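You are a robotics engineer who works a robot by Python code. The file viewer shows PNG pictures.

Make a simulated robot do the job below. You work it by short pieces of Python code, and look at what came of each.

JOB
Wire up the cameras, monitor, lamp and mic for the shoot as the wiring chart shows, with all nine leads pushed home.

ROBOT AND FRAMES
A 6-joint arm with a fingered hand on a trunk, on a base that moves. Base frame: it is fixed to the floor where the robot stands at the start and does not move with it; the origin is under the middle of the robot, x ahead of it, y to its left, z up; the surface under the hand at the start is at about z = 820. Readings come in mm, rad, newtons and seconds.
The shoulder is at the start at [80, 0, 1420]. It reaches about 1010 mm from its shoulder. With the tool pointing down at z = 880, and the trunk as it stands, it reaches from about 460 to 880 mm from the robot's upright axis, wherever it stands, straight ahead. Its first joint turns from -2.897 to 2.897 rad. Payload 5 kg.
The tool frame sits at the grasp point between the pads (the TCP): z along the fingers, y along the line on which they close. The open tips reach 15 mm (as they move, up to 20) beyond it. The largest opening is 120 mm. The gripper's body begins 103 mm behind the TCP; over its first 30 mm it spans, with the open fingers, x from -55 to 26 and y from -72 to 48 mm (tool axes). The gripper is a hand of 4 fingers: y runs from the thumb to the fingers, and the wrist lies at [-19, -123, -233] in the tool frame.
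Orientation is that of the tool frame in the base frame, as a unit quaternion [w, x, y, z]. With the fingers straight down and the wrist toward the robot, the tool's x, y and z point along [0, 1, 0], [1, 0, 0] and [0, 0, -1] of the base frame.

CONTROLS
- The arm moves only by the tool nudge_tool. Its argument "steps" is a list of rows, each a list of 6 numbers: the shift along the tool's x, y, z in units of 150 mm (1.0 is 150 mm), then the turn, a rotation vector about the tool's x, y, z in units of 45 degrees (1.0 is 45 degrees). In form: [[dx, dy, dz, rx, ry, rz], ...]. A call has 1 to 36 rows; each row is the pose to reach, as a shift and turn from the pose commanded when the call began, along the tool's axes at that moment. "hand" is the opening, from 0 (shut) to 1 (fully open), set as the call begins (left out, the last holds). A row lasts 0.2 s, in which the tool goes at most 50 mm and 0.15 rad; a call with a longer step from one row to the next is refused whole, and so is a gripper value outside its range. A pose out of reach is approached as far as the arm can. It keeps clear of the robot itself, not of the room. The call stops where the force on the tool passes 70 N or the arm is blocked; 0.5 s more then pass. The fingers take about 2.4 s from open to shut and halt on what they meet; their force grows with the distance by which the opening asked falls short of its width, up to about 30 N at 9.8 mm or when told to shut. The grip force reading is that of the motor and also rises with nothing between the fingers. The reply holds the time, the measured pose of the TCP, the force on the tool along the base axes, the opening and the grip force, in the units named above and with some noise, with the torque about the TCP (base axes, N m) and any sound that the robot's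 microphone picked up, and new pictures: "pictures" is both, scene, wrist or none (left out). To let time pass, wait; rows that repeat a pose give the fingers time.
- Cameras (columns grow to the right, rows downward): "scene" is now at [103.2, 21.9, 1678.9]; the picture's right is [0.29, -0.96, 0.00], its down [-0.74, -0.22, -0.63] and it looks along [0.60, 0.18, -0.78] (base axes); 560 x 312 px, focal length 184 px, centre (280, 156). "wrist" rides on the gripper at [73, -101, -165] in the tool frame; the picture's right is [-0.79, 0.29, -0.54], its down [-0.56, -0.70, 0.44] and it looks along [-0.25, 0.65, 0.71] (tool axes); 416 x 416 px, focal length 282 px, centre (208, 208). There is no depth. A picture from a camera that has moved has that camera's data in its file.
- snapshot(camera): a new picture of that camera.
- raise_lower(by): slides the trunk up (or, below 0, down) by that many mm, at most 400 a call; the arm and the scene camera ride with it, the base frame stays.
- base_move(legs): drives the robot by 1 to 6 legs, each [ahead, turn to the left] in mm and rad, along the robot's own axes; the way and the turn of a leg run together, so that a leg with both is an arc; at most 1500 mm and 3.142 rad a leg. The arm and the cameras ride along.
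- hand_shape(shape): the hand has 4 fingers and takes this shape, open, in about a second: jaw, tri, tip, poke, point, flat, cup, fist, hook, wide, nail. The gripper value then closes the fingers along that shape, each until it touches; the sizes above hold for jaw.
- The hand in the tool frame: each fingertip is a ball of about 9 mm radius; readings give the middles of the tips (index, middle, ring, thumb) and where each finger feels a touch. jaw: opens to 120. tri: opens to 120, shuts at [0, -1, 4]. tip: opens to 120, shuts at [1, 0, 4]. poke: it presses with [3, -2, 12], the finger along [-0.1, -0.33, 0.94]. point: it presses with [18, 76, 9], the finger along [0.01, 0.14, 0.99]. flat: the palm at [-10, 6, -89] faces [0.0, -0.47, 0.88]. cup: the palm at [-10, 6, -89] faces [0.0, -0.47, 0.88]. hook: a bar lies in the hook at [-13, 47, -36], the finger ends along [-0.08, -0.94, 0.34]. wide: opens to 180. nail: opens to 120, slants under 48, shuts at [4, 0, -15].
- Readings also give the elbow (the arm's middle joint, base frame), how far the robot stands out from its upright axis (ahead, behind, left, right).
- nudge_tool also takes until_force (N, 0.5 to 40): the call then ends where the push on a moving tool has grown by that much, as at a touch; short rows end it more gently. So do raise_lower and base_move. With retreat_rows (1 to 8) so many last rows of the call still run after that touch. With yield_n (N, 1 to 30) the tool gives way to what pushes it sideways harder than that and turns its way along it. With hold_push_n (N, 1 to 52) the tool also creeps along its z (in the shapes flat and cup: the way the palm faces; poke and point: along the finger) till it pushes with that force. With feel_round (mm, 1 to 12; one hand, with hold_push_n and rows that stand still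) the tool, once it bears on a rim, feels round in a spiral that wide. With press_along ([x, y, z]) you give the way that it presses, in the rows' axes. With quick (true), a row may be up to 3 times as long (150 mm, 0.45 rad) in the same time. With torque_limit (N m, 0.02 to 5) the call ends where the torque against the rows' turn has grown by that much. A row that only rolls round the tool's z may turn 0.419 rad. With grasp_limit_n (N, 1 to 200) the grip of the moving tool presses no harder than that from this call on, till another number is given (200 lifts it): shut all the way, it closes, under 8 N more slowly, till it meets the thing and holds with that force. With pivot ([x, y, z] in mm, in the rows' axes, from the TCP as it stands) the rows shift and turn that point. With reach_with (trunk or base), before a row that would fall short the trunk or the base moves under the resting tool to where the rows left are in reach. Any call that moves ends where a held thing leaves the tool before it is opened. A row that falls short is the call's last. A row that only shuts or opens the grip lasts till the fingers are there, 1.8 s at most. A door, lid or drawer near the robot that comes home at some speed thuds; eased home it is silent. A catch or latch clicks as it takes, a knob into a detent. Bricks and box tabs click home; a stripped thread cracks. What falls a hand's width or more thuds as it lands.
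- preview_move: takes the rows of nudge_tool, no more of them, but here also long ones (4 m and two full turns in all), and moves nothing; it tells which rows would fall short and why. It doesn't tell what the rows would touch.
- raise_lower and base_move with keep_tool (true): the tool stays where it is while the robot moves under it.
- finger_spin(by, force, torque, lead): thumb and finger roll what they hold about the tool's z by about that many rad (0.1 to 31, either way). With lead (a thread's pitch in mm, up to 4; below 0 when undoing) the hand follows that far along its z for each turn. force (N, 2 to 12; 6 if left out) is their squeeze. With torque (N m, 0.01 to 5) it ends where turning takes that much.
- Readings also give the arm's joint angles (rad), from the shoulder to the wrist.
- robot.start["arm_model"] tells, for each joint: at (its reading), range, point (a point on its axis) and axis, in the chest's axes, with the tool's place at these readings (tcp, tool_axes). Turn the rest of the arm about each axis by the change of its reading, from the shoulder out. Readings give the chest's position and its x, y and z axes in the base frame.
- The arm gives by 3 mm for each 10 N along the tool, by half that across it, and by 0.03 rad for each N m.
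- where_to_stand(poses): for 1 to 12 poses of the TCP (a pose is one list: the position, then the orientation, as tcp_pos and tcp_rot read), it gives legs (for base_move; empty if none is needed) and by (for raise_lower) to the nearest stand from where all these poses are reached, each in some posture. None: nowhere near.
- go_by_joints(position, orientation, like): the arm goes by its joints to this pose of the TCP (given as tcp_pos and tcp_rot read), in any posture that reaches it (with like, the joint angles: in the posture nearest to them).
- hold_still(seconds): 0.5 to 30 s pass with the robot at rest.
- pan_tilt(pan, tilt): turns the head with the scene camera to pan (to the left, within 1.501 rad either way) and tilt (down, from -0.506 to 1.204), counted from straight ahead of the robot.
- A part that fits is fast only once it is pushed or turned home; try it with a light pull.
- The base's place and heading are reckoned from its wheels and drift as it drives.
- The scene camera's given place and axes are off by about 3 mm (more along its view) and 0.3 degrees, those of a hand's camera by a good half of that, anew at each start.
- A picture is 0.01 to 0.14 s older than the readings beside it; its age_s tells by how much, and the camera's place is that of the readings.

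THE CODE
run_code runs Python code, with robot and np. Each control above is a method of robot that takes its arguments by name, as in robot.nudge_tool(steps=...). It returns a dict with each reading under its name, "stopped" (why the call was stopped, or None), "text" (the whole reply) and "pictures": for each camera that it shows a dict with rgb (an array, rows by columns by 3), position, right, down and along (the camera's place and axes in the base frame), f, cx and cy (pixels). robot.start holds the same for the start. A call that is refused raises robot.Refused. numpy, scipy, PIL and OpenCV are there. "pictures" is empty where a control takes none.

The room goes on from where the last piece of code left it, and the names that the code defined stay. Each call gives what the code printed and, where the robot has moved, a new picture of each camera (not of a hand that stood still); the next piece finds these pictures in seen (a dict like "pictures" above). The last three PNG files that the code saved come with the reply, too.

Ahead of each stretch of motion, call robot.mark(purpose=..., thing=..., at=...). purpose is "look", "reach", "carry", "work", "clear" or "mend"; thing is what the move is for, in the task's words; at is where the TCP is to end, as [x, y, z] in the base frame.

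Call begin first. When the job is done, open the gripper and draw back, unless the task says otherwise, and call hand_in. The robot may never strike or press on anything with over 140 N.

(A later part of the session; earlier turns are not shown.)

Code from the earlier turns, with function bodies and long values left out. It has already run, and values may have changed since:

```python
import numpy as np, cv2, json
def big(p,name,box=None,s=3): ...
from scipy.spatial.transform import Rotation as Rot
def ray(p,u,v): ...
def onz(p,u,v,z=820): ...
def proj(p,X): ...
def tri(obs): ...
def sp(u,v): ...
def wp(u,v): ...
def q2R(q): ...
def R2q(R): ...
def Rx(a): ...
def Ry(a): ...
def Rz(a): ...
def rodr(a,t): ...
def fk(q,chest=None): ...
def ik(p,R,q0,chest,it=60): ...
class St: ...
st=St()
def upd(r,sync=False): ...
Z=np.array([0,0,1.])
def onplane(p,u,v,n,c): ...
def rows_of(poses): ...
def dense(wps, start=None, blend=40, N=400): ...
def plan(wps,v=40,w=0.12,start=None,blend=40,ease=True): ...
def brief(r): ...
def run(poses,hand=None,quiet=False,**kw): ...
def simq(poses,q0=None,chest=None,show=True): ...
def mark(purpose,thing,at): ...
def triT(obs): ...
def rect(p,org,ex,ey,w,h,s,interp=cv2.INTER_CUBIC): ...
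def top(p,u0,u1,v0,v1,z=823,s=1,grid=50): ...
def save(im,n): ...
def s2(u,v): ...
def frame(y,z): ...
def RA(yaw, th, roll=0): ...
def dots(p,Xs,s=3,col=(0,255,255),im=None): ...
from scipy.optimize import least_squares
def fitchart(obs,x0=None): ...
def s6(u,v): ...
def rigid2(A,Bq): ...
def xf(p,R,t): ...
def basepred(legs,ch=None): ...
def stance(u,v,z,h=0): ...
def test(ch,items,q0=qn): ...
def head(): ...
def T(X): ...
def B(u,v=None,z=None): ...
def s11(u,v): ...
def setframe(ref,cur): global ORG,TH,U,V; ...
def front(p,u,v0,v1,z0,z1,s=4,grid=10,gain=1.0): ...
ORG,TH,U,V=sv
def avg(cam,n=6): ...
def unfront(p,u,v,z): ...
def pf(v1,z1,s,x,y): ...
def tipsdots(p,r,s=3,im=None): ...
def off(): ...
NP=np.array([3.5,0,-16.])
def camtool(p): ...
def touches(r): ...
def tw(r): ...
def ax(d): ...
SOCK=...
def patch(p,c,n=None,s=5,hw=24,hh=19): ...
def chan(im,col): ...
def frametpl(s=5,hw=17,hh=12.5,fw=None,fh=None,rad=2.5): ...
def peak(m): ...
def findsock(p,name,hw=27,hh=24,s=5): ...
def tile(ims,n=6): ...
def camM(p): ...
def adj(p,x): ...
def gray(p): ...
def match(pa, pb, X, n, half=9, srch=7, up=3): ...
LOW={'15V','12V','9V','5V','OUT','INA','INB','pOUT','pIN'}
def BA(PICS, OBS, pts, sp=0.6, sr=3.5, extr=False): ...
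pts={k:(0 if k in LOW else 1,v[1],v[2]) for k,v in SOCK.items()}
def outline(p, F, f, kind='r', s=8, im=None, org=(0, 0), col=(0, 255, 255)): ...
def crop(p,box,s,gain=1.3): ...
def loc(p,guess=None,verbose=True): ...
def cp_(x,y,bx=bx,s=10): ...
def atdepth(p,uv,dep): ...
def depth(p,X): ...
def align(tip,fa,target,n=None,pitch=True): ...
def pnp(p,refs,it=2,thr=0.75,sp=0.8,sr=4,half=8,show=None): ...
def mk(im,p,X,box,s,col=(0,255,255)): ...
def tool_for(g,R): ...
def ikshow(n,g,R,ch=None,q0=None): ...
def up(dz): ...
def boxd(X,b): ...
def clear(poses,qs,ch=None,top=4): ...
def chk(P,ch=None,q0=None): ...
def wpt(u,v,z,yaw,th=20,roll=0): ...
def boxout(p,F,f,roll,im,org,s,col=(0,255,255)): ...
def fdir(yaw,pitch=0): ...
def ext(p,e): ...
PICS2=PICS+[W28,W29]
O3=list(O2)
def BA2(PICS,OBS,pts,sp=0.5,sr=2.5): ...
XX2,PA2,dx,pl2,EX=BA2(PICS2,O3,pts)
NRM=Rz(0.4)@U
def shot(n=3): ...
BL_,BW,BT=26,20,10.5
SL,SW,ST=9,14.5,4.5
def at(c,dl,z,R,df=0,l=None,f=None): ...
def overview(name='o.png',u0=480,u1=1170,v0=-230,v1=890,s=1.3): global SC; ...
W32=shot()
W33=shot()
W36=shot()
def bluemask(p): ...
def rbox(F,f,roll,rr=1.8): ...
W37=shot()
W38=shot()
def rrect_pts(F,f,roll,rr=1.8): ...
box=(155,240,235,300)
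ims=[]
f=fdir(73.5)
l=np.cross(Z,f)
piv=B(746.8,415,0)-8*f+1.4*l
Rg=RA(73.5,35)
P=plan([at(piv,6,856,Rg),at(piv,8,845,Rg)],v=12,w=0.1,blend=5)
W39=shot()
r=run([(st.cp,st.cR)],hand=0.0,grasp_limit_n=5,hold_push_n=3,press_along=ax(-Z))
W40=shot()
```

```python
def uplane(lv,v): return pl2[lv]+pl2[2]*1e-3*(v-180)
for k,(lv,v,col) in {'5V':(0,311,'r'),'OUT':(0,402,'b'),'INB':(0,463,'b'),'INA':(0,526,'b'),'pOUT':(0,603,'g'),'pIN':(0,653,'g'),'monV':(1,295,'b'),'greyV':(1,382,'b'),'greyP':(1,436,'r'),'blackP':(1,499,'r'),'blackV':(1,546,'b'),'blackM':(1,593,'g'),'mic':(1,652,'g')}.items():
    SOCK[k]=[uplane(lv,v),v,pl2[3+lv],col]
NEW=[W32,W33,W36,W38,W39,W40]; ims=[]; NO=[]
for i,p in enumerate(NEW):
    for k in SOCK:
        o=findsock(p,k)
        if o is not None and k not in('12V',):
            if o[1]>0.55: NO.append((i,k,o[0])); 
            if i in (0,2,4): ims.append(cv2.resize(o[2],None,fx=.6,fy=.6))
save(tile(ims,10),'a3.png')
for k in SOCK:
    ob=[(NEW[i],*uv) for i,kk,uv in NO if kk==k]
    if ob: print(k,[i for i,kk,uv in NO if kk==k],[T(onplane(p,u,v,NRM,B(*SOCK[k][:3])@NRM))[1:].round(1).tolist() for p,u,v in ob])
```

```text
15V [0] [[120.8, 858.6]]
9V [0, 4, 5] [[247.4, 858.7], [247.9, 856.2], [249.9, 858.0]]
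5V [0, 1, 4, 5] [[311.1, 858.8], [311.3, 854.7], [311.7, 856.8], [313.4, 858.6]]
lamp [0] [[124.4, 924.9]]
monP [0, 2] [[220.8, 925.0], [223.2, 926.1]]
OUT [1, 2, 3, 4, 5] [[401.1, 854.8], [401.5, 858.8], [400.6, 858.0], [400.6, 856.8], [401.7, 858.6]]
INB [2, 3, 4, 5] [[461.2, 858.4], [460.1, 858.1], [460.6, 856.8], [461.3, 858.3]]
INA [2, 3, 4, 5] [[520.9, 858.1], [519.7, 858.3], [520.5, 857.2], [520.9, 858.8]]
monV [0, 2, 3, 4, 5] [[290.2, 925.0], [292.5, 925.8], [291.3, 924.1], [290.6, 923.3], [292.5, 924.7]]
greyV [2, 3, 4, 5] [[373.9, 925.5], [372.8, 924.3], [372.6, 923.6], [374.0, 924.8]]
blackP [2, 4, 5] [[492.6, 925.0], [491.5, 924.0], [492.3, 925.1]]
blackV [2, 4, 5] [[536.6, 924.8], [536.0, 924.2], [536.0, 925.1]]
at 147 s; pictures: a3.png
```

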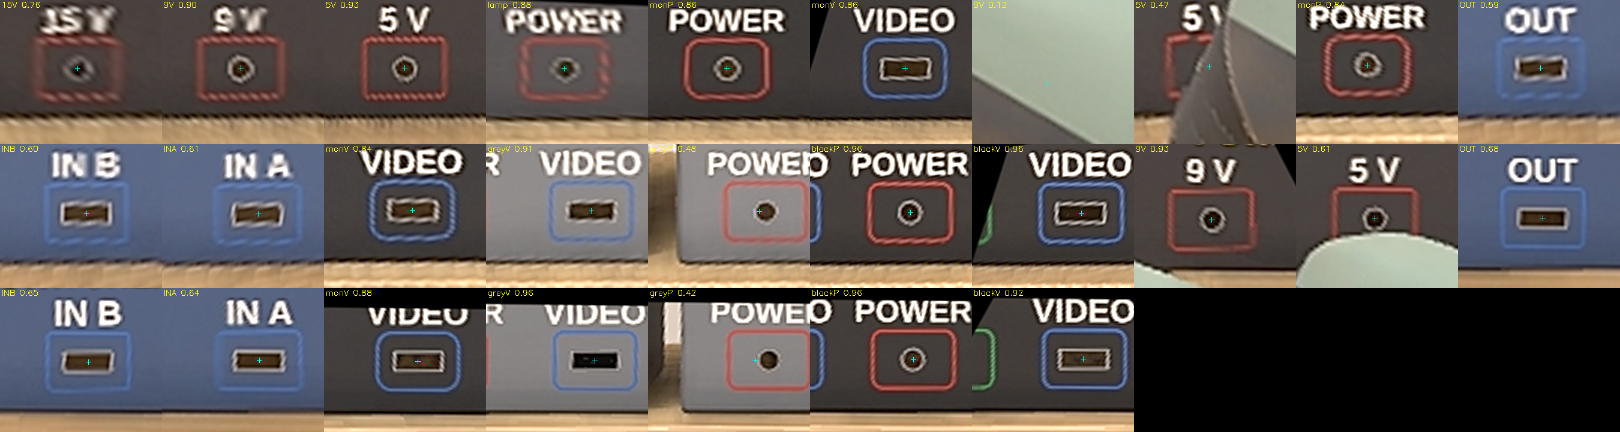

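```python
for k,v in dict(OUT=401,INB=460.7,INA=520.4,monV=291,greyV=373,greyP=423,blackP=492,blackV=536,blackM=580,pOUT=596,pIN=646,mic=645).items(): SOCK[k][1]=v; SOCK[k][0]=uplane(0 if k in LOW else 1,v)
VID={'OUT','INB','INA','monV','greyV','blackV'}
def findsock(p,name,hw=24,hh=20,s=5):
    c=B(*SOCK[name][:3]); uv=proj(p,c)
    if not(12<uv[0]<404 and 10<uv[1]<404) or (c-p['position'])@p['along']<30: return None
    im=patch(p,c,n=NRM,s=s,hw=hw,hh=hh); t=frametpl(s)
    m=cv2.matchTemplate(chan(im,SOCK[name][3]),t,cv2.TM_CCOEFF_NORMED)
    if name in ('OUT','INB','INA','pOUT','pIN'):
        g=im.astype(np.float32)[...,0 if name in VID else 1]; g=g-cv2.GaussianBlur(g,(0,0),8)
        t2=frametpl(s,fw=8.2,fh=3.2,rad=0.5) if name in VID else frametpl(s,fw=2.8,fh=2.8,rad=2.8)+frametpl(s)
        m=(m+cv2.matchTemplate(g,t2,cv2.TM_CCOEFF_NORMED))/2
    x,y,sc=peak(m); x+=t.shape[1]/2;y+=t.shape[0]/2
    X=c+(hw-x/s)*np.cross(Z,NRM)+(hh-y/s)*Z
    im=(255*np.clip(im/255.*1.6,0,1)**0.8).astype(np.uint8); cv2.drawMarker(im,(int(x),int(y)),(0,255,255),0,8,1); cv2.putText(im,f'{name} {sc:.2f}',(2,16),0,0.6,(255,255,0),1)
    return proj(p,X),sc,im
ALLP=[ext(p,EX) for p in PICS2]+NEW; OB=list(O3); ims=[]
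for i in range(11,len(ALLP)):
    for k in SOCK:
        o=findsock(ALLP[i],k)
        if o is not None and k!='12V' and o[1]>(0.5 if k in ('OUT','INB','INA','pOUT') else 0.7): OB.append((i,k,o[0]))
for k in SOCK: pts[k]=(0 if k in LOW else 1,SOCK[k][1],SOCK[k][2])
XX,PA,dx,pl2,EX2=BA2(ALLP,OB,pts)
print({k:T(XX[k]).round(1).tolist() for k in SOCK if k in XX}); print(dx[11:])
```

```text
planes [884.8 909.9  -7.4 857.3 924.2] sd [0.5 0.4 1.8 1.1 1.1] ext [ 0.2  0.3 -1.2 -0.9 -0.1 -0.9] sd [0.6 0.7 0.8 1.3 1.4 1.4] rms 0.49
{'15V': [885.2, 120.1, 857.4], '12V': [884.8, 184.0, 857.4], '9V': [884.3, 247.8, 857.3], '5V': [883.8, 311.5, 857.4], 'lamp': [910.3, 124.2, 924.2], 'monP': [909.6, 221.0, 924.2], 'OUT': [883.1, 400.7, 857.3], 'INB': [882.7, 460.6, 857.3], 'INA': [882.3, 520.5, 857.3], 'monV': [909.1, 290.9, 924.2], 'greyV': [908.5, 372.8, 924.2], 'greyP': [908.1, 422.7, 924.3], 'blackP': [907.6, 491.7, 924.3], 'blackV': [907.3, 535.7, 924.3]}
[[-0.2  0.1 -0.1 -0.4  2.2  0.5]
 [ 0.3 -0.2  0.  -1.1 -1.8 -1.3]
 [ 0.2 -0.1 -0.5  2.4  2.6 -3.9]
 [-0.3  0.1  0.  -0.8  0.8  1.1]
 [ 0.7  0.2 -0.  -2.6 -0.9  0.5]
 [-0.5 -0.3 -0.1 -1.7  1.8 -1.2]]
at 147 s; pictures: none, as the robot has not moved
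```

```python
EXa=EX.copy()
def shot(n=3): return ext(ext(avg('wrist',n),EXa),EX2)
for k in SOCK:
    if k in XX: SOCK[k][:3]=T(XX[k]).tolist()
NRM=Rz(0.42)@U
_sp=np.array([[np.cos(a)*np.cos(b),np.sin(a)*np.cos(b),np.sin(b)] for a in np.linspace(0,2*np.pi,12,endpoint=False) for b in np.linspace(-np.pi/2,np.pi/2,7)])
def model(kind):
    if kind=='b':
        rr=1.8; cs=np.array([[x,y,z] for x in (-rr,-BL_+rr) for y in (-1*(BW/2-rr),BW/2-rr) for z in (-1*(BT/2-rr),BT/2-rr)])
        return (cs[:,None]+rr*_sp[None]).reshape(-1,3)
    a=np.linspace(0,2*np.pi,40,endpoint=False); r,L=CYL[kind][:2]
    return np.array([[x,r*np.cos(t),r*np.sin(t)] for x in (0,-L) for t in a])
CYL={'r':(6,28,2.75,10),'g':(6,28,1.75,11)}
def plugR(yaw,pitch=0,roll=0):
    f=fdir(yaw,pitch); l,n=rbox(None,f,roll); return np.array([f,l,n]).T
def ypr(R):
    f=R[:,0]; yaw=np.degrees(np.arctan2(f@V,f@U)); pit=np.degrees(np.arcsin(f[2])); R0=plugR(yaw,pit)
    return np.array([yaw,pit,np.degrees(np.arctan2(R[:,1]@R0[:,2],R[:,1]@R0[:,1]))])
def colorness(rgb,kind):
    f=rgb.astype(np.float32); R,G,Bc=f[...,0],f[...,1],f[...,2]; s=R+G+Bc+12
    return {'b':((Bc-R)/s+0.15)/0.55,'r':((R-G)/s-0.11)/0.36,'g':((G-R)/s+0.1)/0.45}[kind]
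def contourpts(p,kind,c,rad=34):
    x0,y0=int(max(0,c[0]-rad)),int(max(0,c[1]-rad)); sub=p['rgb'][y0:int(c[1]+rad),x0:int(c[0]+rad)]; up=4
    big_=cv2.resize(np.ascontiguousarray(sub),None,fx=up,fy=up,interpolation=cv2.INTER_LINEAR); m=cv2.GaussianBlur(colorness(big_,kind),(0,0),1.5)
    cs,_=cv2.findContours((m>0.5).astype(np.uint8),cv2.RETR_LIST,cv2.CHAIN_APPROX_NONE)
    gy,gx=np.gradient(cv2.GaussianBlur(m,(0,0),3)); out=[]
    for cc in cs:
        for x,y in cc[::2,0]:
            g=np.array([gx[y,x],gy[y,x]]); n=-g/(np.linalg.norm(g)+1e-9); xo,yo=int(x+n[0]*2.2*up),int(y+n[1]*2.2*up)
            if not(0<=xo<m.shape[1] and 0<=yo<m.shape[0]): continue
            R,G,Bc=big_[yo,xo].astype(float); s=R+G+Bc+1
            if (R-Bc)/s>0.12 and R>G*1.08 and R>45 and m[yo,xo]<0.3: out.append((x0+(x+.5+n[0]*.5)/up,y0+(y+.5+n[1]*.5)/up))
    return np.array(out)
def hulld(uv,Q):
    h=cv2.convexHull(uv.astype(np.float32),returnPoints=False)[:,0]; H=uv[h]; e=np.roll(H,-1,0)-H; n=np.stack([e[:,1],-e[:,0]],1); n/=np.linalg.norm(n,axis=1)[:,None]+1e-12
    if ((H.mean(0)-H)*n).sum(1).mean()>0: n=-n
    return ((Q[:,None]-H[None])*n[None]).sum(2).max(1)
def fitplug(p,kind,F0,R0,sF=(5,5,1),sR=(2,3,15),extra=None,frame=None):
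    # F0: front face centre, R0: axes (f,l,n); sF along frame axes, sR (roll,pitch,yaw) deg
    M=model(kind); Q0=contourpts(p,kind,proj(p,F0-13*R0[:,0])); Fr=R0 if frame is None else frame
    def pose(x): return F0+Fr@x[:3],R0@Rot.from_rotvec(np.radians(x[3:])).as_matrix()
    x=np.zeros(6); sig=np.r_[sF,sR]
    for thr in (7,3,1.5):
        F,R=pose(x); Q=Q0[np.abs(hulld(proj(p,F+M@R.T),Q0))<thr]
        def res(x):
            F,R=pose(x); r=[hulld(proj(p,F+M@R.T),Q)/0.9,x/sig]
            if extra: r.append(extra(F,R))
            return np.concatenate(r)
        s=least_squares(res,x,loss='soft_l1',f_scale=1,diff_step=None,x_scale=1); x=s.x
    F,R=pose(x); return F,R,Q,np.sqrt(np.mean(hulld(proj(p,F+M@R.T),Q)**2))
def drawplug(p,kind,F,R,Q=None,s=7,half=(50,35),gain=1.4,marks=()):
    c=proj(p,F-6*R[:,0]); box=(int(np.clip(c[0]-half[0],0,416-2*half[0])),int(np.clip(c[1]-half[1],0,416-2*half[1]))); box=box+(box[0]+2*half[0],box[1]+2*half[1]); im=crop(p,box,s,gain)
    def pl(uv,col=(0,255,255)): cv2.polylines(im,[np.round((cv2.convexHull(uv.astype(np.float32))[:,0]-box[:2])*s*16).astype(np.int32)],True,col,1,cv2.LINE_AA,4)
    pl(proj(p,F+model(kind)@R.T))
    if kind=='b':
        sh=np.array([[x,y*(SW-ST)/2+ST/2*np.cos(a),ST/2*np.sin(a)] for x in (0,SL) for y in (-1,1) for a in np.linspace(0,6.28,16)])
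        e=np.array([[-1,BW/2-.7,BT/2-.7],[-BL_+1,BW/2-.7,BT/2-.7]]); uv=(proj(p,F+e@R.T)-box[:2])*s; cv2.line(im,tuple(uv[0].astype(int)),tuple(uv[1].astype(int)),(255,255,0),1)
    else: sh=np.array([[x,CYL[kind][2]*np.cos(a),CYL[kind][2]*np.sin(a)] for x in (0,CYL[kind][3]) for a in np.linspace(0,6.28,16)])
    pl(proj(p,F+sh@R.T))
    if Q is not None:
        for q in Q[::2]: cv2.circle(im,tuple(((q-box[:2])*s).astype(int)),1,(255,0,255),-1)
    for X in marks: mk(im,p,X,box,s,(0,255,0))
    return im
w=PA[16]
F40,R40,Q,e=fitplug(w,'b',B(752,412,825.5),plugR(85),sF=(5,5,1),sR=(8,3,15)); print(T(F40),ypr(R40),e,len(Q))
w2=PA[15]; F39,R39,Q2,e=fitplug(w2,'b',B(762,412,826),plugR(78),sF=(5,5,2),sR=(15,3,15)); print(T(F39),ypr(R39),e,len(Q2))
save(np.hstack([drawplug(w,'b',F40,R40,Q),drawplug(w2,'b',F39,R39,Q2)]),'a1.png')
```

```text
[748.9 413.  826.1] [85.2 -1.9 15.5] 0.4855990525322185 41
[764.8 409.9 825.9] [75.8  4.7 12.3] 0.35176705156935106 104
at 147 s; pictures: a1.png
```

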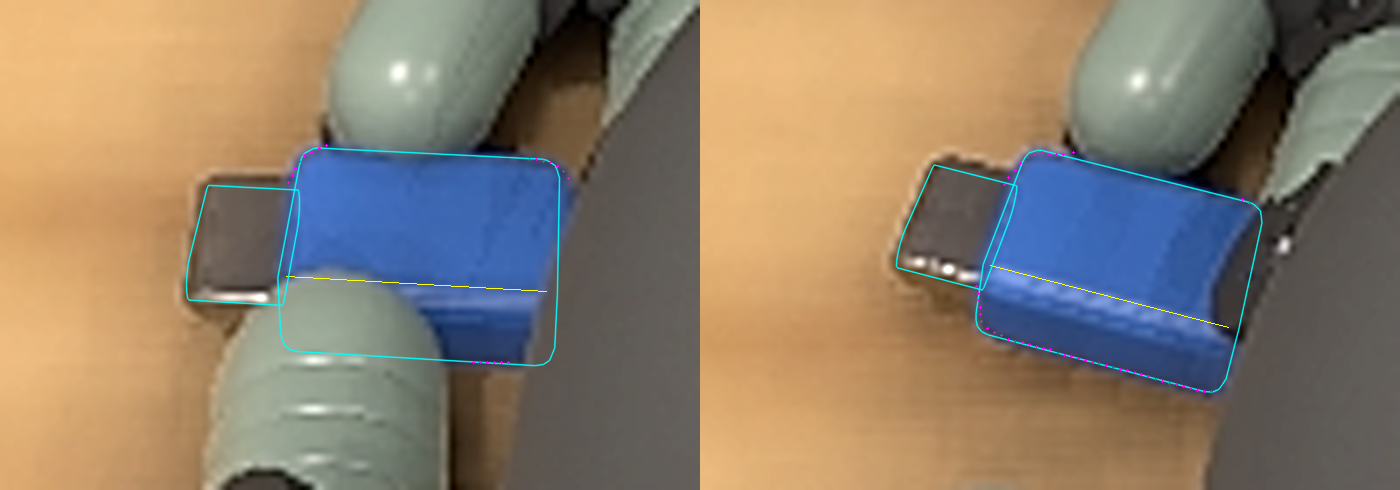

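```python
mark('carry','blue video lead to SWITCHER OUT',B(880,401,845))
r=run([(st.cp+8*Z,st.cR),(st.cp+17*Z,st.cR)],hand=0.0,grasp_limit_n=15,quiet=True)
W41=shot()
P=plan([wpt(790,405,868,40,35),wpt(838,400,859,-3,35,-5)],v=25,w=0.11,blend=20); chk(P)
r=run(P); print(r['fingertips'])
W42=shot()
def inhand(p,F,R): M=camM(p); return M.T@(F-p['position']),M.T@R
def fromhand(p,h): M=camM(p); return p['position']+M@h[0],M@h[1]
H=inhand(w,F40+1*Z,plugR(84,0,9))
save(np.hstack([drawplug(x,'b',*fromhand(x,H)) for x in (W41,W42)]),'a1.png')
```

```text
n 14 worst 0.0 qend [-0.78, 0.62, 0.0, 0.91, -0.92, -1.68, 2.5] maxstep 0.17
clear [('ring', 'table', 17, 0), ('ringp', 'table', 20, 0), ('thk', 'table', 26, 0), ('dip', 'table', 28, 0)]
clock: 150.8 | tcp_pos: [867.2, 316.3, 845.0] | contact_force: [-0.4, -0.1, 1.0] | ft_torque: [0.0, 0.03, -0.01] | width: 11.4 | finger_force: 7.1 | touch: [[2.9, 7.0, -12.5], -, -, [4.9, -13.9, -13.7]] | joint angles: [-0.782, 0.611, 0.0, 0.923, -0.915, -1.688, 2.501] | joints allow a turn about the tool's z of: [0.524, -5.236]
[[4.7, 13.8, -14.1], [-11.0, -1.9, -67.9], [-32.7, -5.4, -78.4], [3.3, -19.9, -16.2]]
at 151 s; pictures: scene, wrist, a1.png
```

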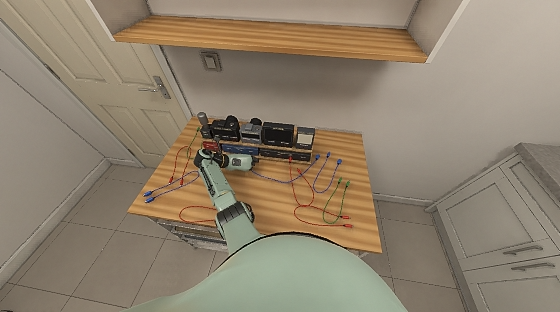

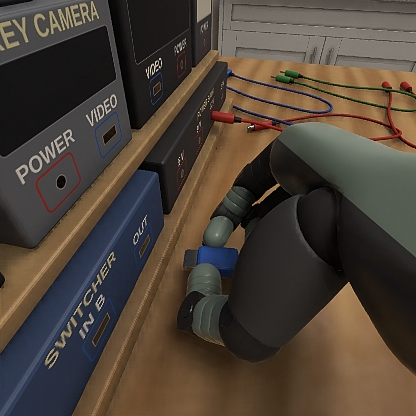

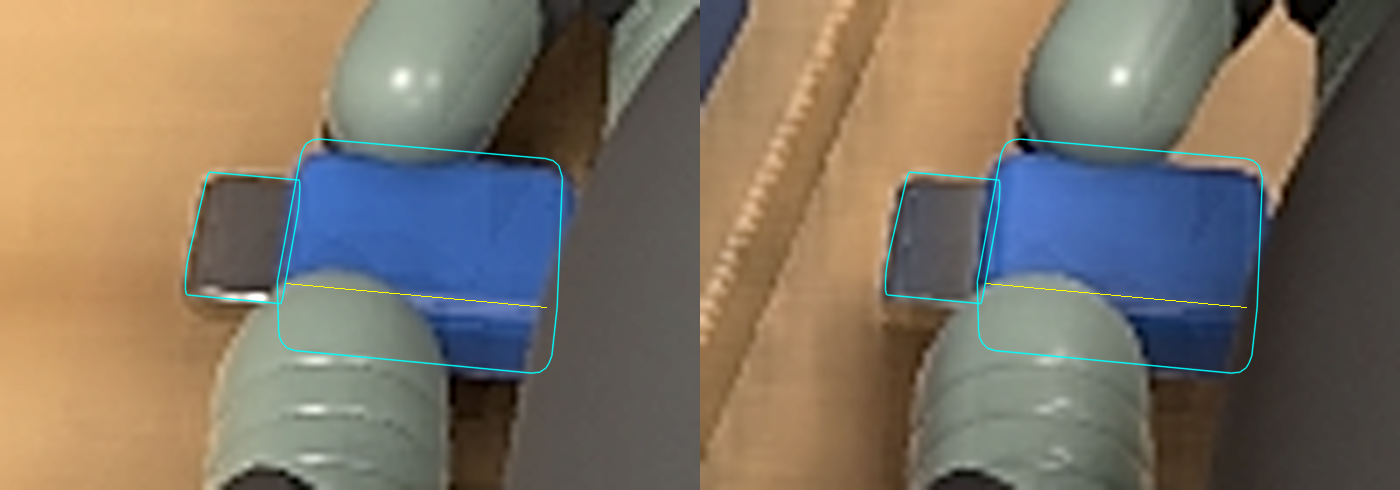

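```python
w37=ext(W37,EX2); w38=PA[14]
def ptop(p,c,yaw,z,hw=26,hh=18,s=12):
    f=fdir(yaw); l=np.cross(Z,f); o=B(c[0],c[1],z)+hw*f-hh*l; im=rect(p,o,-f,l,2*hw,2*hh,s)
    im=(255*np.clip(im/255.*1.3,0,1)**0.85).astype(np.uint8)
    for k in range(-25,26,5):
        cv2.line(im,(int((hw-k)*s),0),(int((hw-k)*s),10),(255,255,0),1); cv2.putText(im,str(k),(int((hw-k)*s)-8,22),0,0.4,(255,255,0),1)
        cv2.line(im,(0,int((hh+k)*s)),(10,int((hh+k)*s)),(255,255,0),1); cv2.putText(im,str(k),(12,int((hh+k)*s)+4),0,0.4,(255,255,0),1)
    return im
o=findsock(PA[15],'OUT')
save(np.vstack([np.hstack([ptop(w37,(754,411),74,827.5),ptop(PA[15],(762,402),76,830)]),np.hstack([ptop(PA[16],(748,405),85,830),cv2.resize(patch(PA[15],XX['OUT'],NRM,s=12,hw=26,hh=18),(624,432))])]),'a2.png')
```

```text
at 151 s; pictures: a2.png
```

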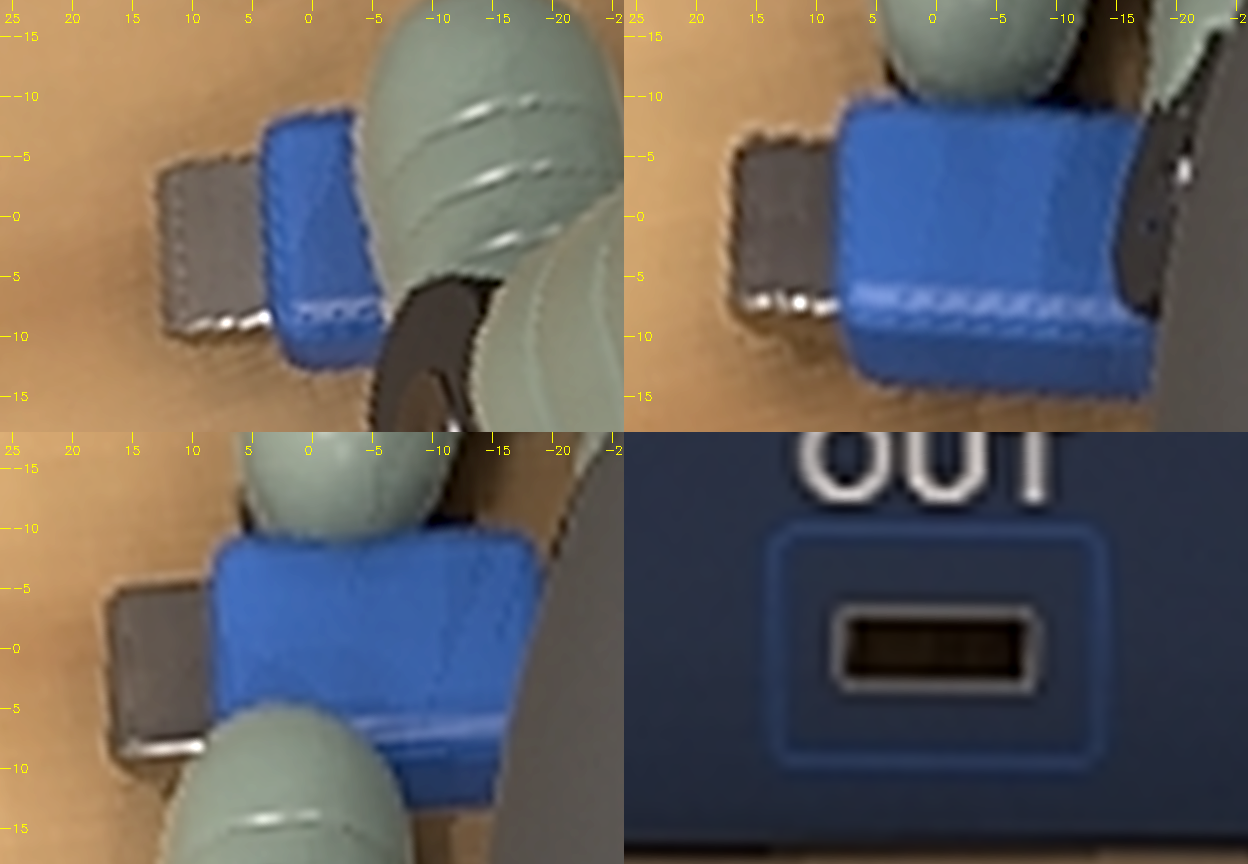

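```python
BL_,BW,BT=26.5,20,11.5; SL,SW,ST=9,14.3,4.7
def model(kind):
    if kind=='b':
        rr=2.6; cs=np.array([[x,y,z] for x in (-rr,-BL_+rr) for y in (-1*(BW/2-rr),BW/2-rr) for z in (-1*(BT/2-rr),BT/2-rr)])
        return (cs[:,None]+rr*_sp[None]).reshape(-1,3)
    a=np.linspace(0,2*np.pi,40,endpoint=False); r,L=CYL[kind][:2]
    return np.array([[x,r*np.cos(t),r*np.sin(t)] for x in (0,-L) for t in a])
w=PA[16]
F40,R40,Q,e=fitplug(w,'b',B(749,413,825.8),plugR(85),sF=(5,5,.3),sR=(1,1,15)); print(T(F40),ypr(R40),e,len(Q)); im0=drawplug(w,'b',F40,R40,Q)
# reference views for locating
def label_pts(k):
    out=[]
    for dv,dz in ((0,0),(7,14),(-7,14)):
        n=k if dz==0 else f'{k}@{dv}'
        XX[n]=B(*SOCK[k][:3])+dv*np.cross(Z,NRM)+dz*Z; out.append(n)
    return out
REF=[(PA[2],sum([label_pts(k) for k in ('15V','12V','lamp')],[])),(PA[11],sum([label_pts(k) for k in ('9V','5V','monP','monV')],[])),
     (PA[15],sum([label_pts(k) for k in ('OUT','INB','INA')],[])),(PA[13],sum([label_pts(k) for k in ('greyV','greyP','blackP','blackV')],[]))]
def locate(p): return pnp(p,REF,thr=0.8,sp=0.6,sr=2.8)
def refit(p,kind,H,sF=(2,1.5,1.5),sR=(2,2,5)):
    F,R=fromhand(p,H); d=F-p['position']; d/=np.linalg.norm(d); e2=np.cross(d,R[:,0]); e2/=np.linalg.norm(e2); Fr=np.array([np.cross(e2,d),e2,d]).T
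    F,R,Q,e=fitplug(p,kind,F,R,sF=(sF[0],sF[1],0.3),sR=sR,frame=Fr); print('plug',T(F),ypr(R),'rms',round(e,2),len(Q)); return F,R,Q
w=locate(W42); F,R,Q=refit(w,'b',inhand(PA[16],F40,R40)); H=inhand(w,F,R)
save(np.hstack([im0,drawplug(w,'b',F,R,Q)]),'a1.png')
```

```text
[747.6 412.5 825.8] [92.4 -0.   0. ] 0.44663850815909395 36
pnp n 24 med err 0.26 x [ 1.5 -1.   0.7 -1.6  3.4 -2. ]
plug [844.8 400.7 853.2] [ 6.7 -0.7 -5.1] rms 0.31 46
at 151 s; pictures: a1.png
```

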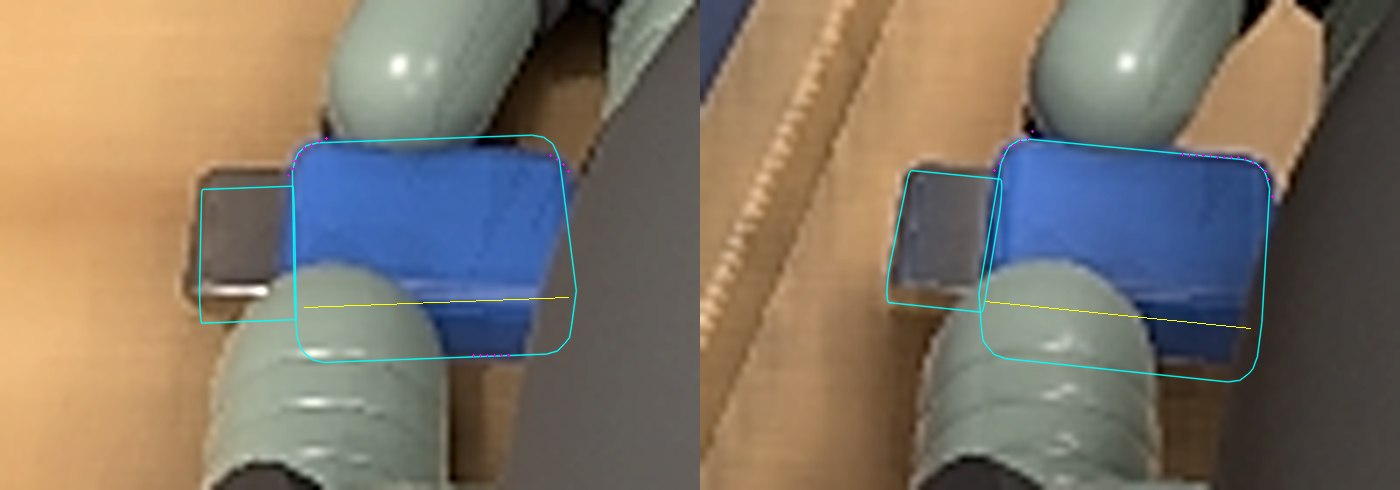

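```python
BL_,BW,BT=26.5,19,11; SL,SW,ST=9,14.3,4.7
def shell(kind):
    a=np.linspace(0,2*np.pi,20,endpoint=False)
    if kind=='b': return np.array([[x,y*((SW-ST)/2-d)+(ST/2-d)*np.cos(t),(ST/2-d)*np.sin(t)] for x,d in ((-6,0),(SL-0.8,0),(SL,0.5)) for y in (-1,1) for t in a])
    r,L=CYL[kind][2:]; return np.array([[x,r*k*np.cos(t),r*k*np.sin(t)] for x,k in ((-6,1),(L-1.6,1),(L-0.5,0.75),(L,0.4)) for t in a])
def edgepts(p,kind,c,rad=40):
    x0,y0=int(max(0,c[0]-rad)),int(max(0,c[1]-rad)); sub=p['rgb'][y0:int(c[1]+rad),x0:int(c[0]+rad)]; up=4
    bg=cv2.GaussianBlur(cv2.resize(np.ascontiguousarray(sub),None,fx=up,fy=up,interpolation=cv2.INTER_LINEAR).astype(np.float32),(0,0),1.2)
    R,G,Bc=bg[...,0],bg[...,1],bg[...,2]; s=R+G+Bc+6; wd=(R-Bc)/s; col=colorness(bg,kind)
    wood=(wd>0.13)&(R>G*1.08)&(R>16)&(col<0.3); fing=(G>R+1)&(G>Bc+1)&(col<0.45); outs=[]
    gr=bg@np.array([.5,.4,.1],np.float32)
    for which,m in ((0,col),(1,(0.28-wd)/0.22)):
        cs,_=cv2.findContours((m>0.5).astype(np.uint8),cv2.RETR_LIST,cv2.CHAIN_APPROX_NONE); gy,gx=np.gradient(cv2.GaussianBlur(m,(0,0),3)); out=[]
        for cc in cs:
            for x,y in cc[::3,0]:
                g=np.array([gx[y,x],gy[y,x]]); n=-g/(np.linalg.norm(g)+1e-9); xo,yo=int(x+n[0]*2*up),int(y+n[1]*2*up); xi,yi=int(x-n[0]*1.8*up),int(y-n[1]*1.8*up)
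                if not(0<=min(xo,yo,xi,yi) and max(xo,xi)<m.shape[1] and max(yo,yi)<m.shape[0]) or not wood[yo,xo]: continue
                if which==1 and (fing[yi,xi] or col[yi,xi]>0.55): continue
                # place the edge midway between the colours on both sides
                ts=np.arange(-7,8.); pr=bg[np.clip((y+n[1]*ts).round().astype(int),0,m.shape[0]-1),np.clip((x+n[0]*ts).round().astype(int),0,m.shape[1]-1)]
                dv=pr[-1]-pr[0]; a=np.clip((pr-pr[0])@dv/(dv@dv+1e-6),0,1); t=7.5-a.sum()
                out.append((x0+(x+.5+n[0]*t)/up,y0+(y+.5+n[1]*t)/up))
        outs.append(np.array(out).reshape(-1,2))
    return outs
def fitplug(p,kind,F0,R0,sF=(5,5,1),sR=(2,3,15),frame=None,thrs=(7,3,1.5)):
    Ms=[model(kind),shell(kind)]; Q0=edgepts(p,kind,proj(p,F0-9*R0[:,0])); Fr=R0 if frame is None else frame
    def pose(x): return F0+Fr@x[:3],R0@Rot.from_rotvec(np.radians(x[3:])).as_matrix()
    x=np.zeros(6); sig=np.r_[sF,sR]
    for j,thr in enumerate(thrs):
        F,R=pose(x); Q=[q[np.abs(hulld(proj(p,F+M@R.T),q))<thr] if len(q) else q for M,q in zip(Ms,Q0)]
        if len(Q[1]): Q[1]=Q[1][hulld(proj(p,F+Ms[0]@R.T),Q[1])>2]
        def res(x):
            F,R=pose(x); return np.concatenate([hulld(proj(p,F+M@R.T),q)/0.8 for M,q in zip(Ms,Q) if len(q)]+[x/sig])
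        s=least_squares(res,x,loss='soft_l1',f_scale=1); x=s.x
    F,R=pose(x); return F,R,np.vstack(Q),0.8*np.sqrt(np.mean(s.fun[:-6]**2))
def drawplug(p,kind,F,R,Q=None,s=7,half=(50,35),gain=1.4,marks=()):
    c=proj(p,F-6*R[:,0]); box=(int(np.clip(c[0]-half[0],0,416-2*half[0])),int(np.clip(c[1]-half[1],0,416-2*half[1]))); box=box+(box[0]+2*half[0],box[1]+2*half[1]); im=crop(p,box,s,gain)
    def pl(uv,col=(0,255,255)): cv2.polylines(im,[np.round((cv2.convexHull(uv.astype(np.float32))[:,0]-box[:2])*s*16).astype(np.int32)],True,col,1,cv2.LINE_AA,4)
    pl(proj(p,F+model(kind)@R.T)); sh=shell(kind); sh[:,0]=np.maximum(sh[:,0],0); pl(proj(p,F+sh@R.T))
    if kind=='b':
        e=np.array([[-1,BW/2-2.3,BT/2],[-BL_+1,BW/2-2.3,BT/2]]); uv=(proj(p,F+e@R.T)-box[:2])*s; cv2.line(im,tuple(uv[0].astype(int)),tuple(uv[1].astype(int)),(255,255,0),1)
    if Q is not None:
        for q in Q: cv2.circle(im,tuple(((q-box[:2])*s).astype(int)),1,(255,0,255),-1)
    for X in marks: mk(im,p,X,box,s,(0,255,0))
    return im
F40,R40,Q,e=fitplug(PA[16],'b',B(749,413,825.6),plugR(85),sF=(5,5,.3),sR=(1,1,15)); print(T(F40),ypr(R40),e,len(Q)); im0=drawplug(PA[16],'b',F40,R40,Q)
F,R,Q=refit(w,'b',inhand(PA[16],F40,R40)); H=inhand(w,F,R)
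save(np.hstack([im0,drawplug(w,'b',F,R,Q)]),'a1.png')
```

```text
[749.4 413.3 825.7] [84.5 -0.5  0.3] 0.40330733025097126 83
plug [845.3 399.2 852.9] [ 6.8 -0.7 -2.6] rms 0.35 88
at 151 s; pictures: a1.png
```

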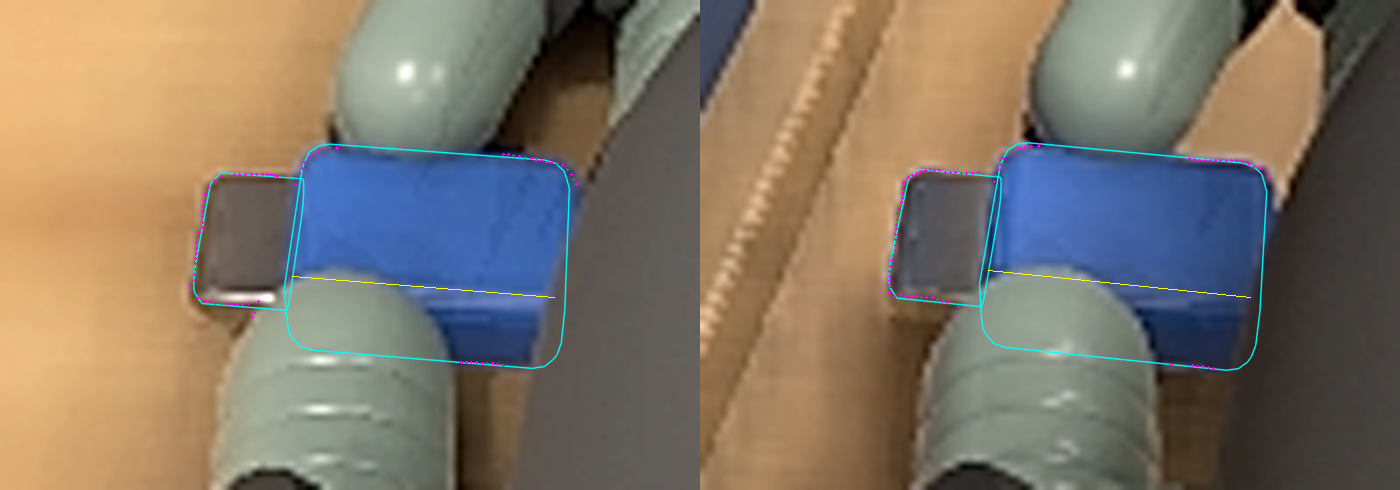

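```python
def place(F,R,Ft,Rt):
    dR=Rt@R.T; return Ft-dR@(F-st.p)+off(), dR@st.cR
S=XX['OUT']
pt,Rt_=place(F,R,S-12.5*NRM,plugR(4.5,0,1.0))
P=plan([(pt,Rt_)],v=10,w=0.05); chk(P); r=run(P)
w=locate(shot()); F,R,Q=refit(w,'b',H); print('tip-socket',T(F+SL*R[:,0])-T(S))
def slot(S): l=np.cross(Z,NRM); return [S+7.5*l,S-7.5*l,S]
save(drawplug(w,'b',F,R,Q,s=8,half=(60,40),gain=1.7,marks=slot(S)),'a1.png')
```

```text
n 4 worst 0.0 qend [-0.75, 0.69, 0.0, 0.82, -0.87, -1.64, 2.56] maxstep 0.04
clear [('thk', 'low', 9, 3), ('dip', 'low', 18, 3), ('thk', 'board', 21, 3), ('dip', 'board', 28, 3)]
clock: 152.0 | tcp_pos: [894.2, 315.3, 848.1] | contact_force: [-0.7, -0.2, 1.0] | ft_torque: [0.01, 0.0, -0.01] | width: 11.4 | finger_force: 6.5 | touch: [[2.7, 6.2, -13.5], -, -, [4.9, -12.7, -14.0]] | joint angles: [-0.744, 0.682, 0.0, 0.831, -0.86, -1.641, 2.557] | joints allow a turn about the tool's z of: [0.524, -5.236]
pnp n 18 med err 0.45 x [ 1.2  0.2  0.5 -3.7  3.1 -0.5]
plug [871.3 400.7 857.2] [ 3.4 -0.3 -1.8] rms 0.64 47
tip-socket [-2.9  0.6 -0.1]
at 152 s; pictures: scene, wrist, a1.png
```

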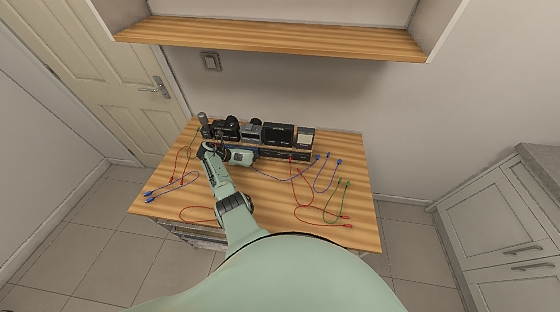

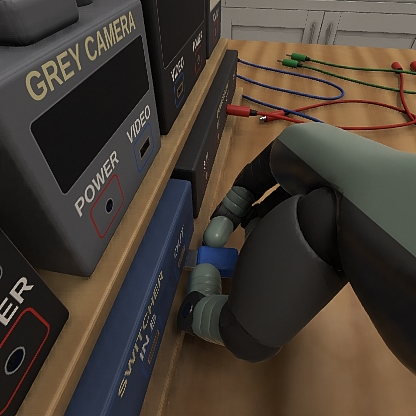

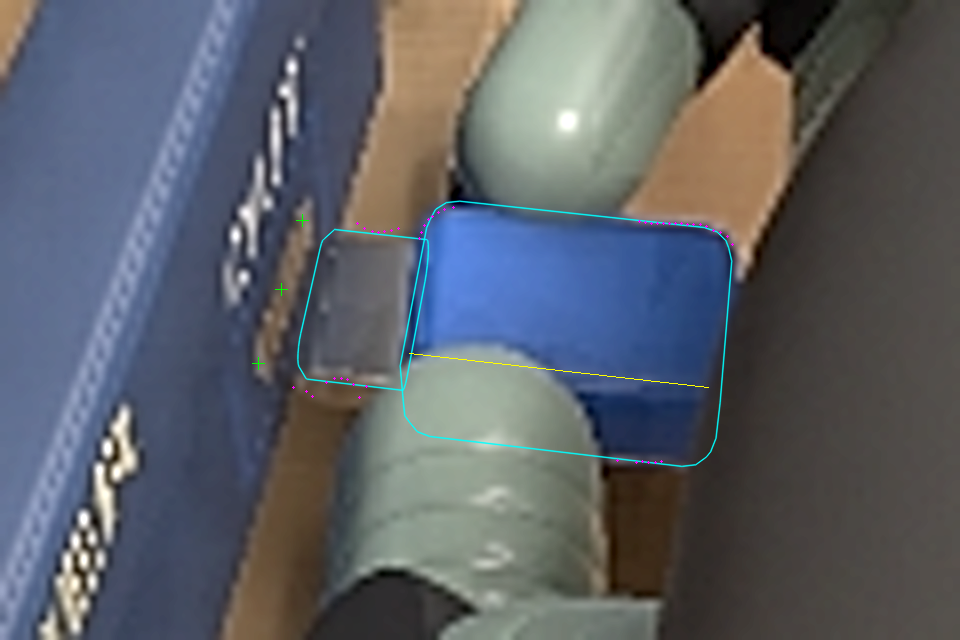

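```python
mark('work','blue video lead into SWITCHER OUT',st.p+12*NRM)
p_start=st.p.copy()
r=run(plan([(st.cp+2*NRM-0.9*V,st.cR),(st.cp+14*NRM-0.9*V,st.cR)],v=1.5,ease=False,blend=1),until_force=6)
print('went',T(st.p)-T(p_start),r['fingertips'])
w=locate(shot()); F,R,Q=refit(w,'b',H); print('tip-socket',T(F+SL*R[:,0])-T(S))
save(drawplug(w,'b',F,R,Q,s=8,half=(60,40),gain=1.7,marks=slot(S)),'a1.png')
```

```text
STOPPED stopped in row 9: the force on the tool changed by as much as was asked; the commanded pose now lies on the row's line, as far along as the tool got
clock: 154.2 | tcp_pos: [898.4, 315.6, 848.1] | contact_force: [-2.7, 0.1, -0.2] | ft_torque: [-0.01, -0.05, 0.03] | width: 10.8 | finger_force: 15.2 | touch: [[0.6, 7.4, -10.8], -, -, [2.8, -11.9, -11.6]] | joint angles: [-0.738, 0.703, 0.0, 0.787, -0.86, -1.623, 2.567] | joints allow a turn about the tool's z of: [0.524, -2.094] | stopped in row 9: the force on the tool changed by as much as was asked; the commanded pose now lies on the row's line, as far along as the tool got
went [4.2 0.7 0. ] [[5.1, 14.9, -13.6], [-11.0, -1.9, -67.9], [-32.7, -5.4, -78.4], [1.8, -18.2, -15.9]]
pnp n 19 med err 0.29 x [-0.  -0.2  1.   0.4  3.6  1. ]
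plug [874.6 400.9 856.4] [ 2.8 -0.2  0.9] rms 0.22 34
tip-socket [ 0.5  0.7 -0.9]
at 154 s; pictures: scene, wrist, a1.png
```

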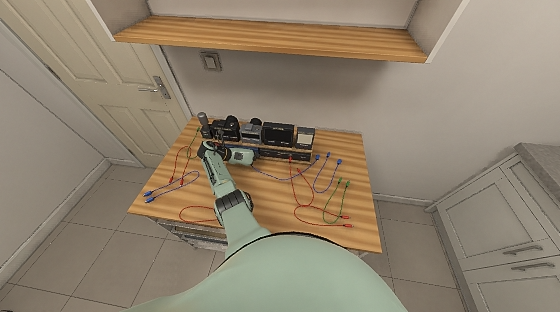

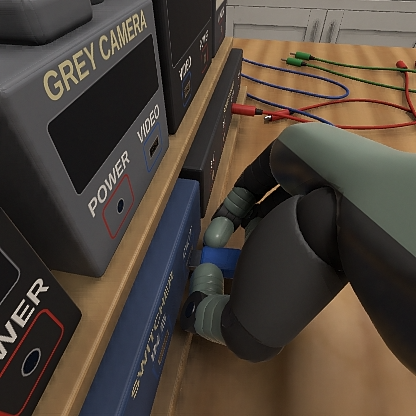

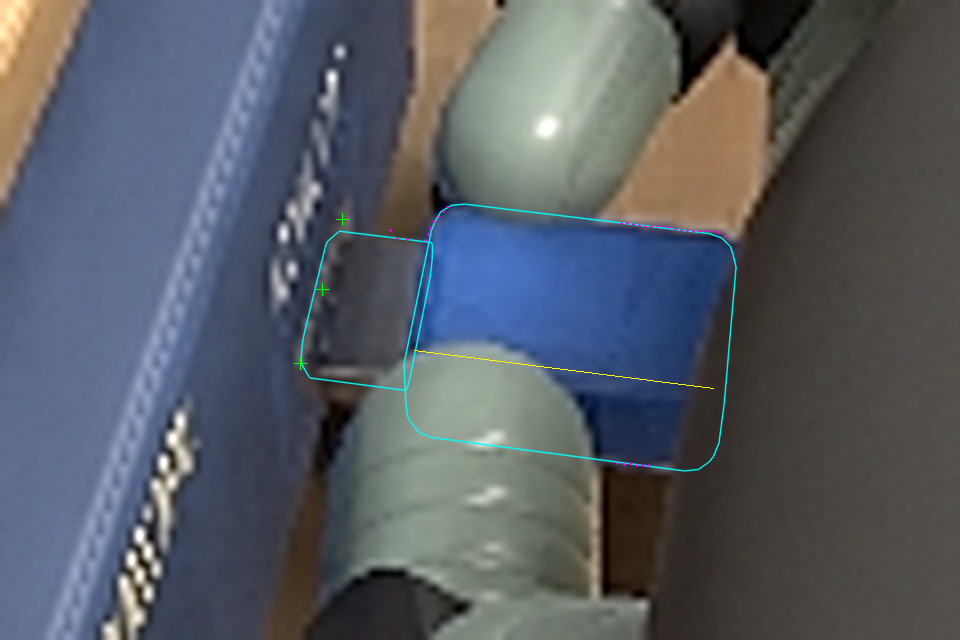

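```python
c0=st.cp.copy()
path=[c0-0.6*V+0.3*Z,c0-1.2*V+0.6*Z,c0-1.6*V+1.0*Z,c0-1.8*V+1.4*Z,c0-1.8*V+1.4*Z]
r=run([(p,st.cR) for p in path],hold_push_n=4,press_along=ax(NRM))
print('went',T(st.p)-T(p_start),r['fingertips'])
w=locate(shot()); F,R,Q=refit(w,'b',H); print('tip-socket',T(F+SL*R[:,0])-T(S))
save(np.hstack([drawplug(w,'b',F,R,Q,s=7,half=(55,40),gain=1.7,marks=slot(S)),crop(w,(160,220,240,300),7,2.0)]),'a1.png')
```

```text
clock: 155.3 | tcp_pos: [900.6, 315.3, 849.2] | contact_force: [-2.8, 1.1, -1.3] | ft_torque: [0.04, 0.01, 0.03] | width: 10.8 | finger_force: 14.8 | touch: [[2.0, 7.1, -11.3], -, -, [3.0, -12.4, -11.3]] | joint angles: [-0.735, 0.702, 0.0, 0.798, -0.86, -1.625, 2.56] | joints allow a turn about the tool's z of: [0.524, -2.094]
went [6.4 0.6 1.1] [[5.1, 14.9, -13.6], [-11.0, -1.9, -67.9], [-32.7, -5.4, -78.4], [0.4, -19.4, -16.3]]
pnp n 19 med err 0.37 x [ 0.5 -2.   1.4  0.1  3.2 -0.7]
plug [876.  397.8 859. ] [-5.6  0.1  1.4] rms 0.55 34
tip-socket [ 1.8 -3.7  1.7]
at 155 s; pictures: scene, wrist, a1.png
```

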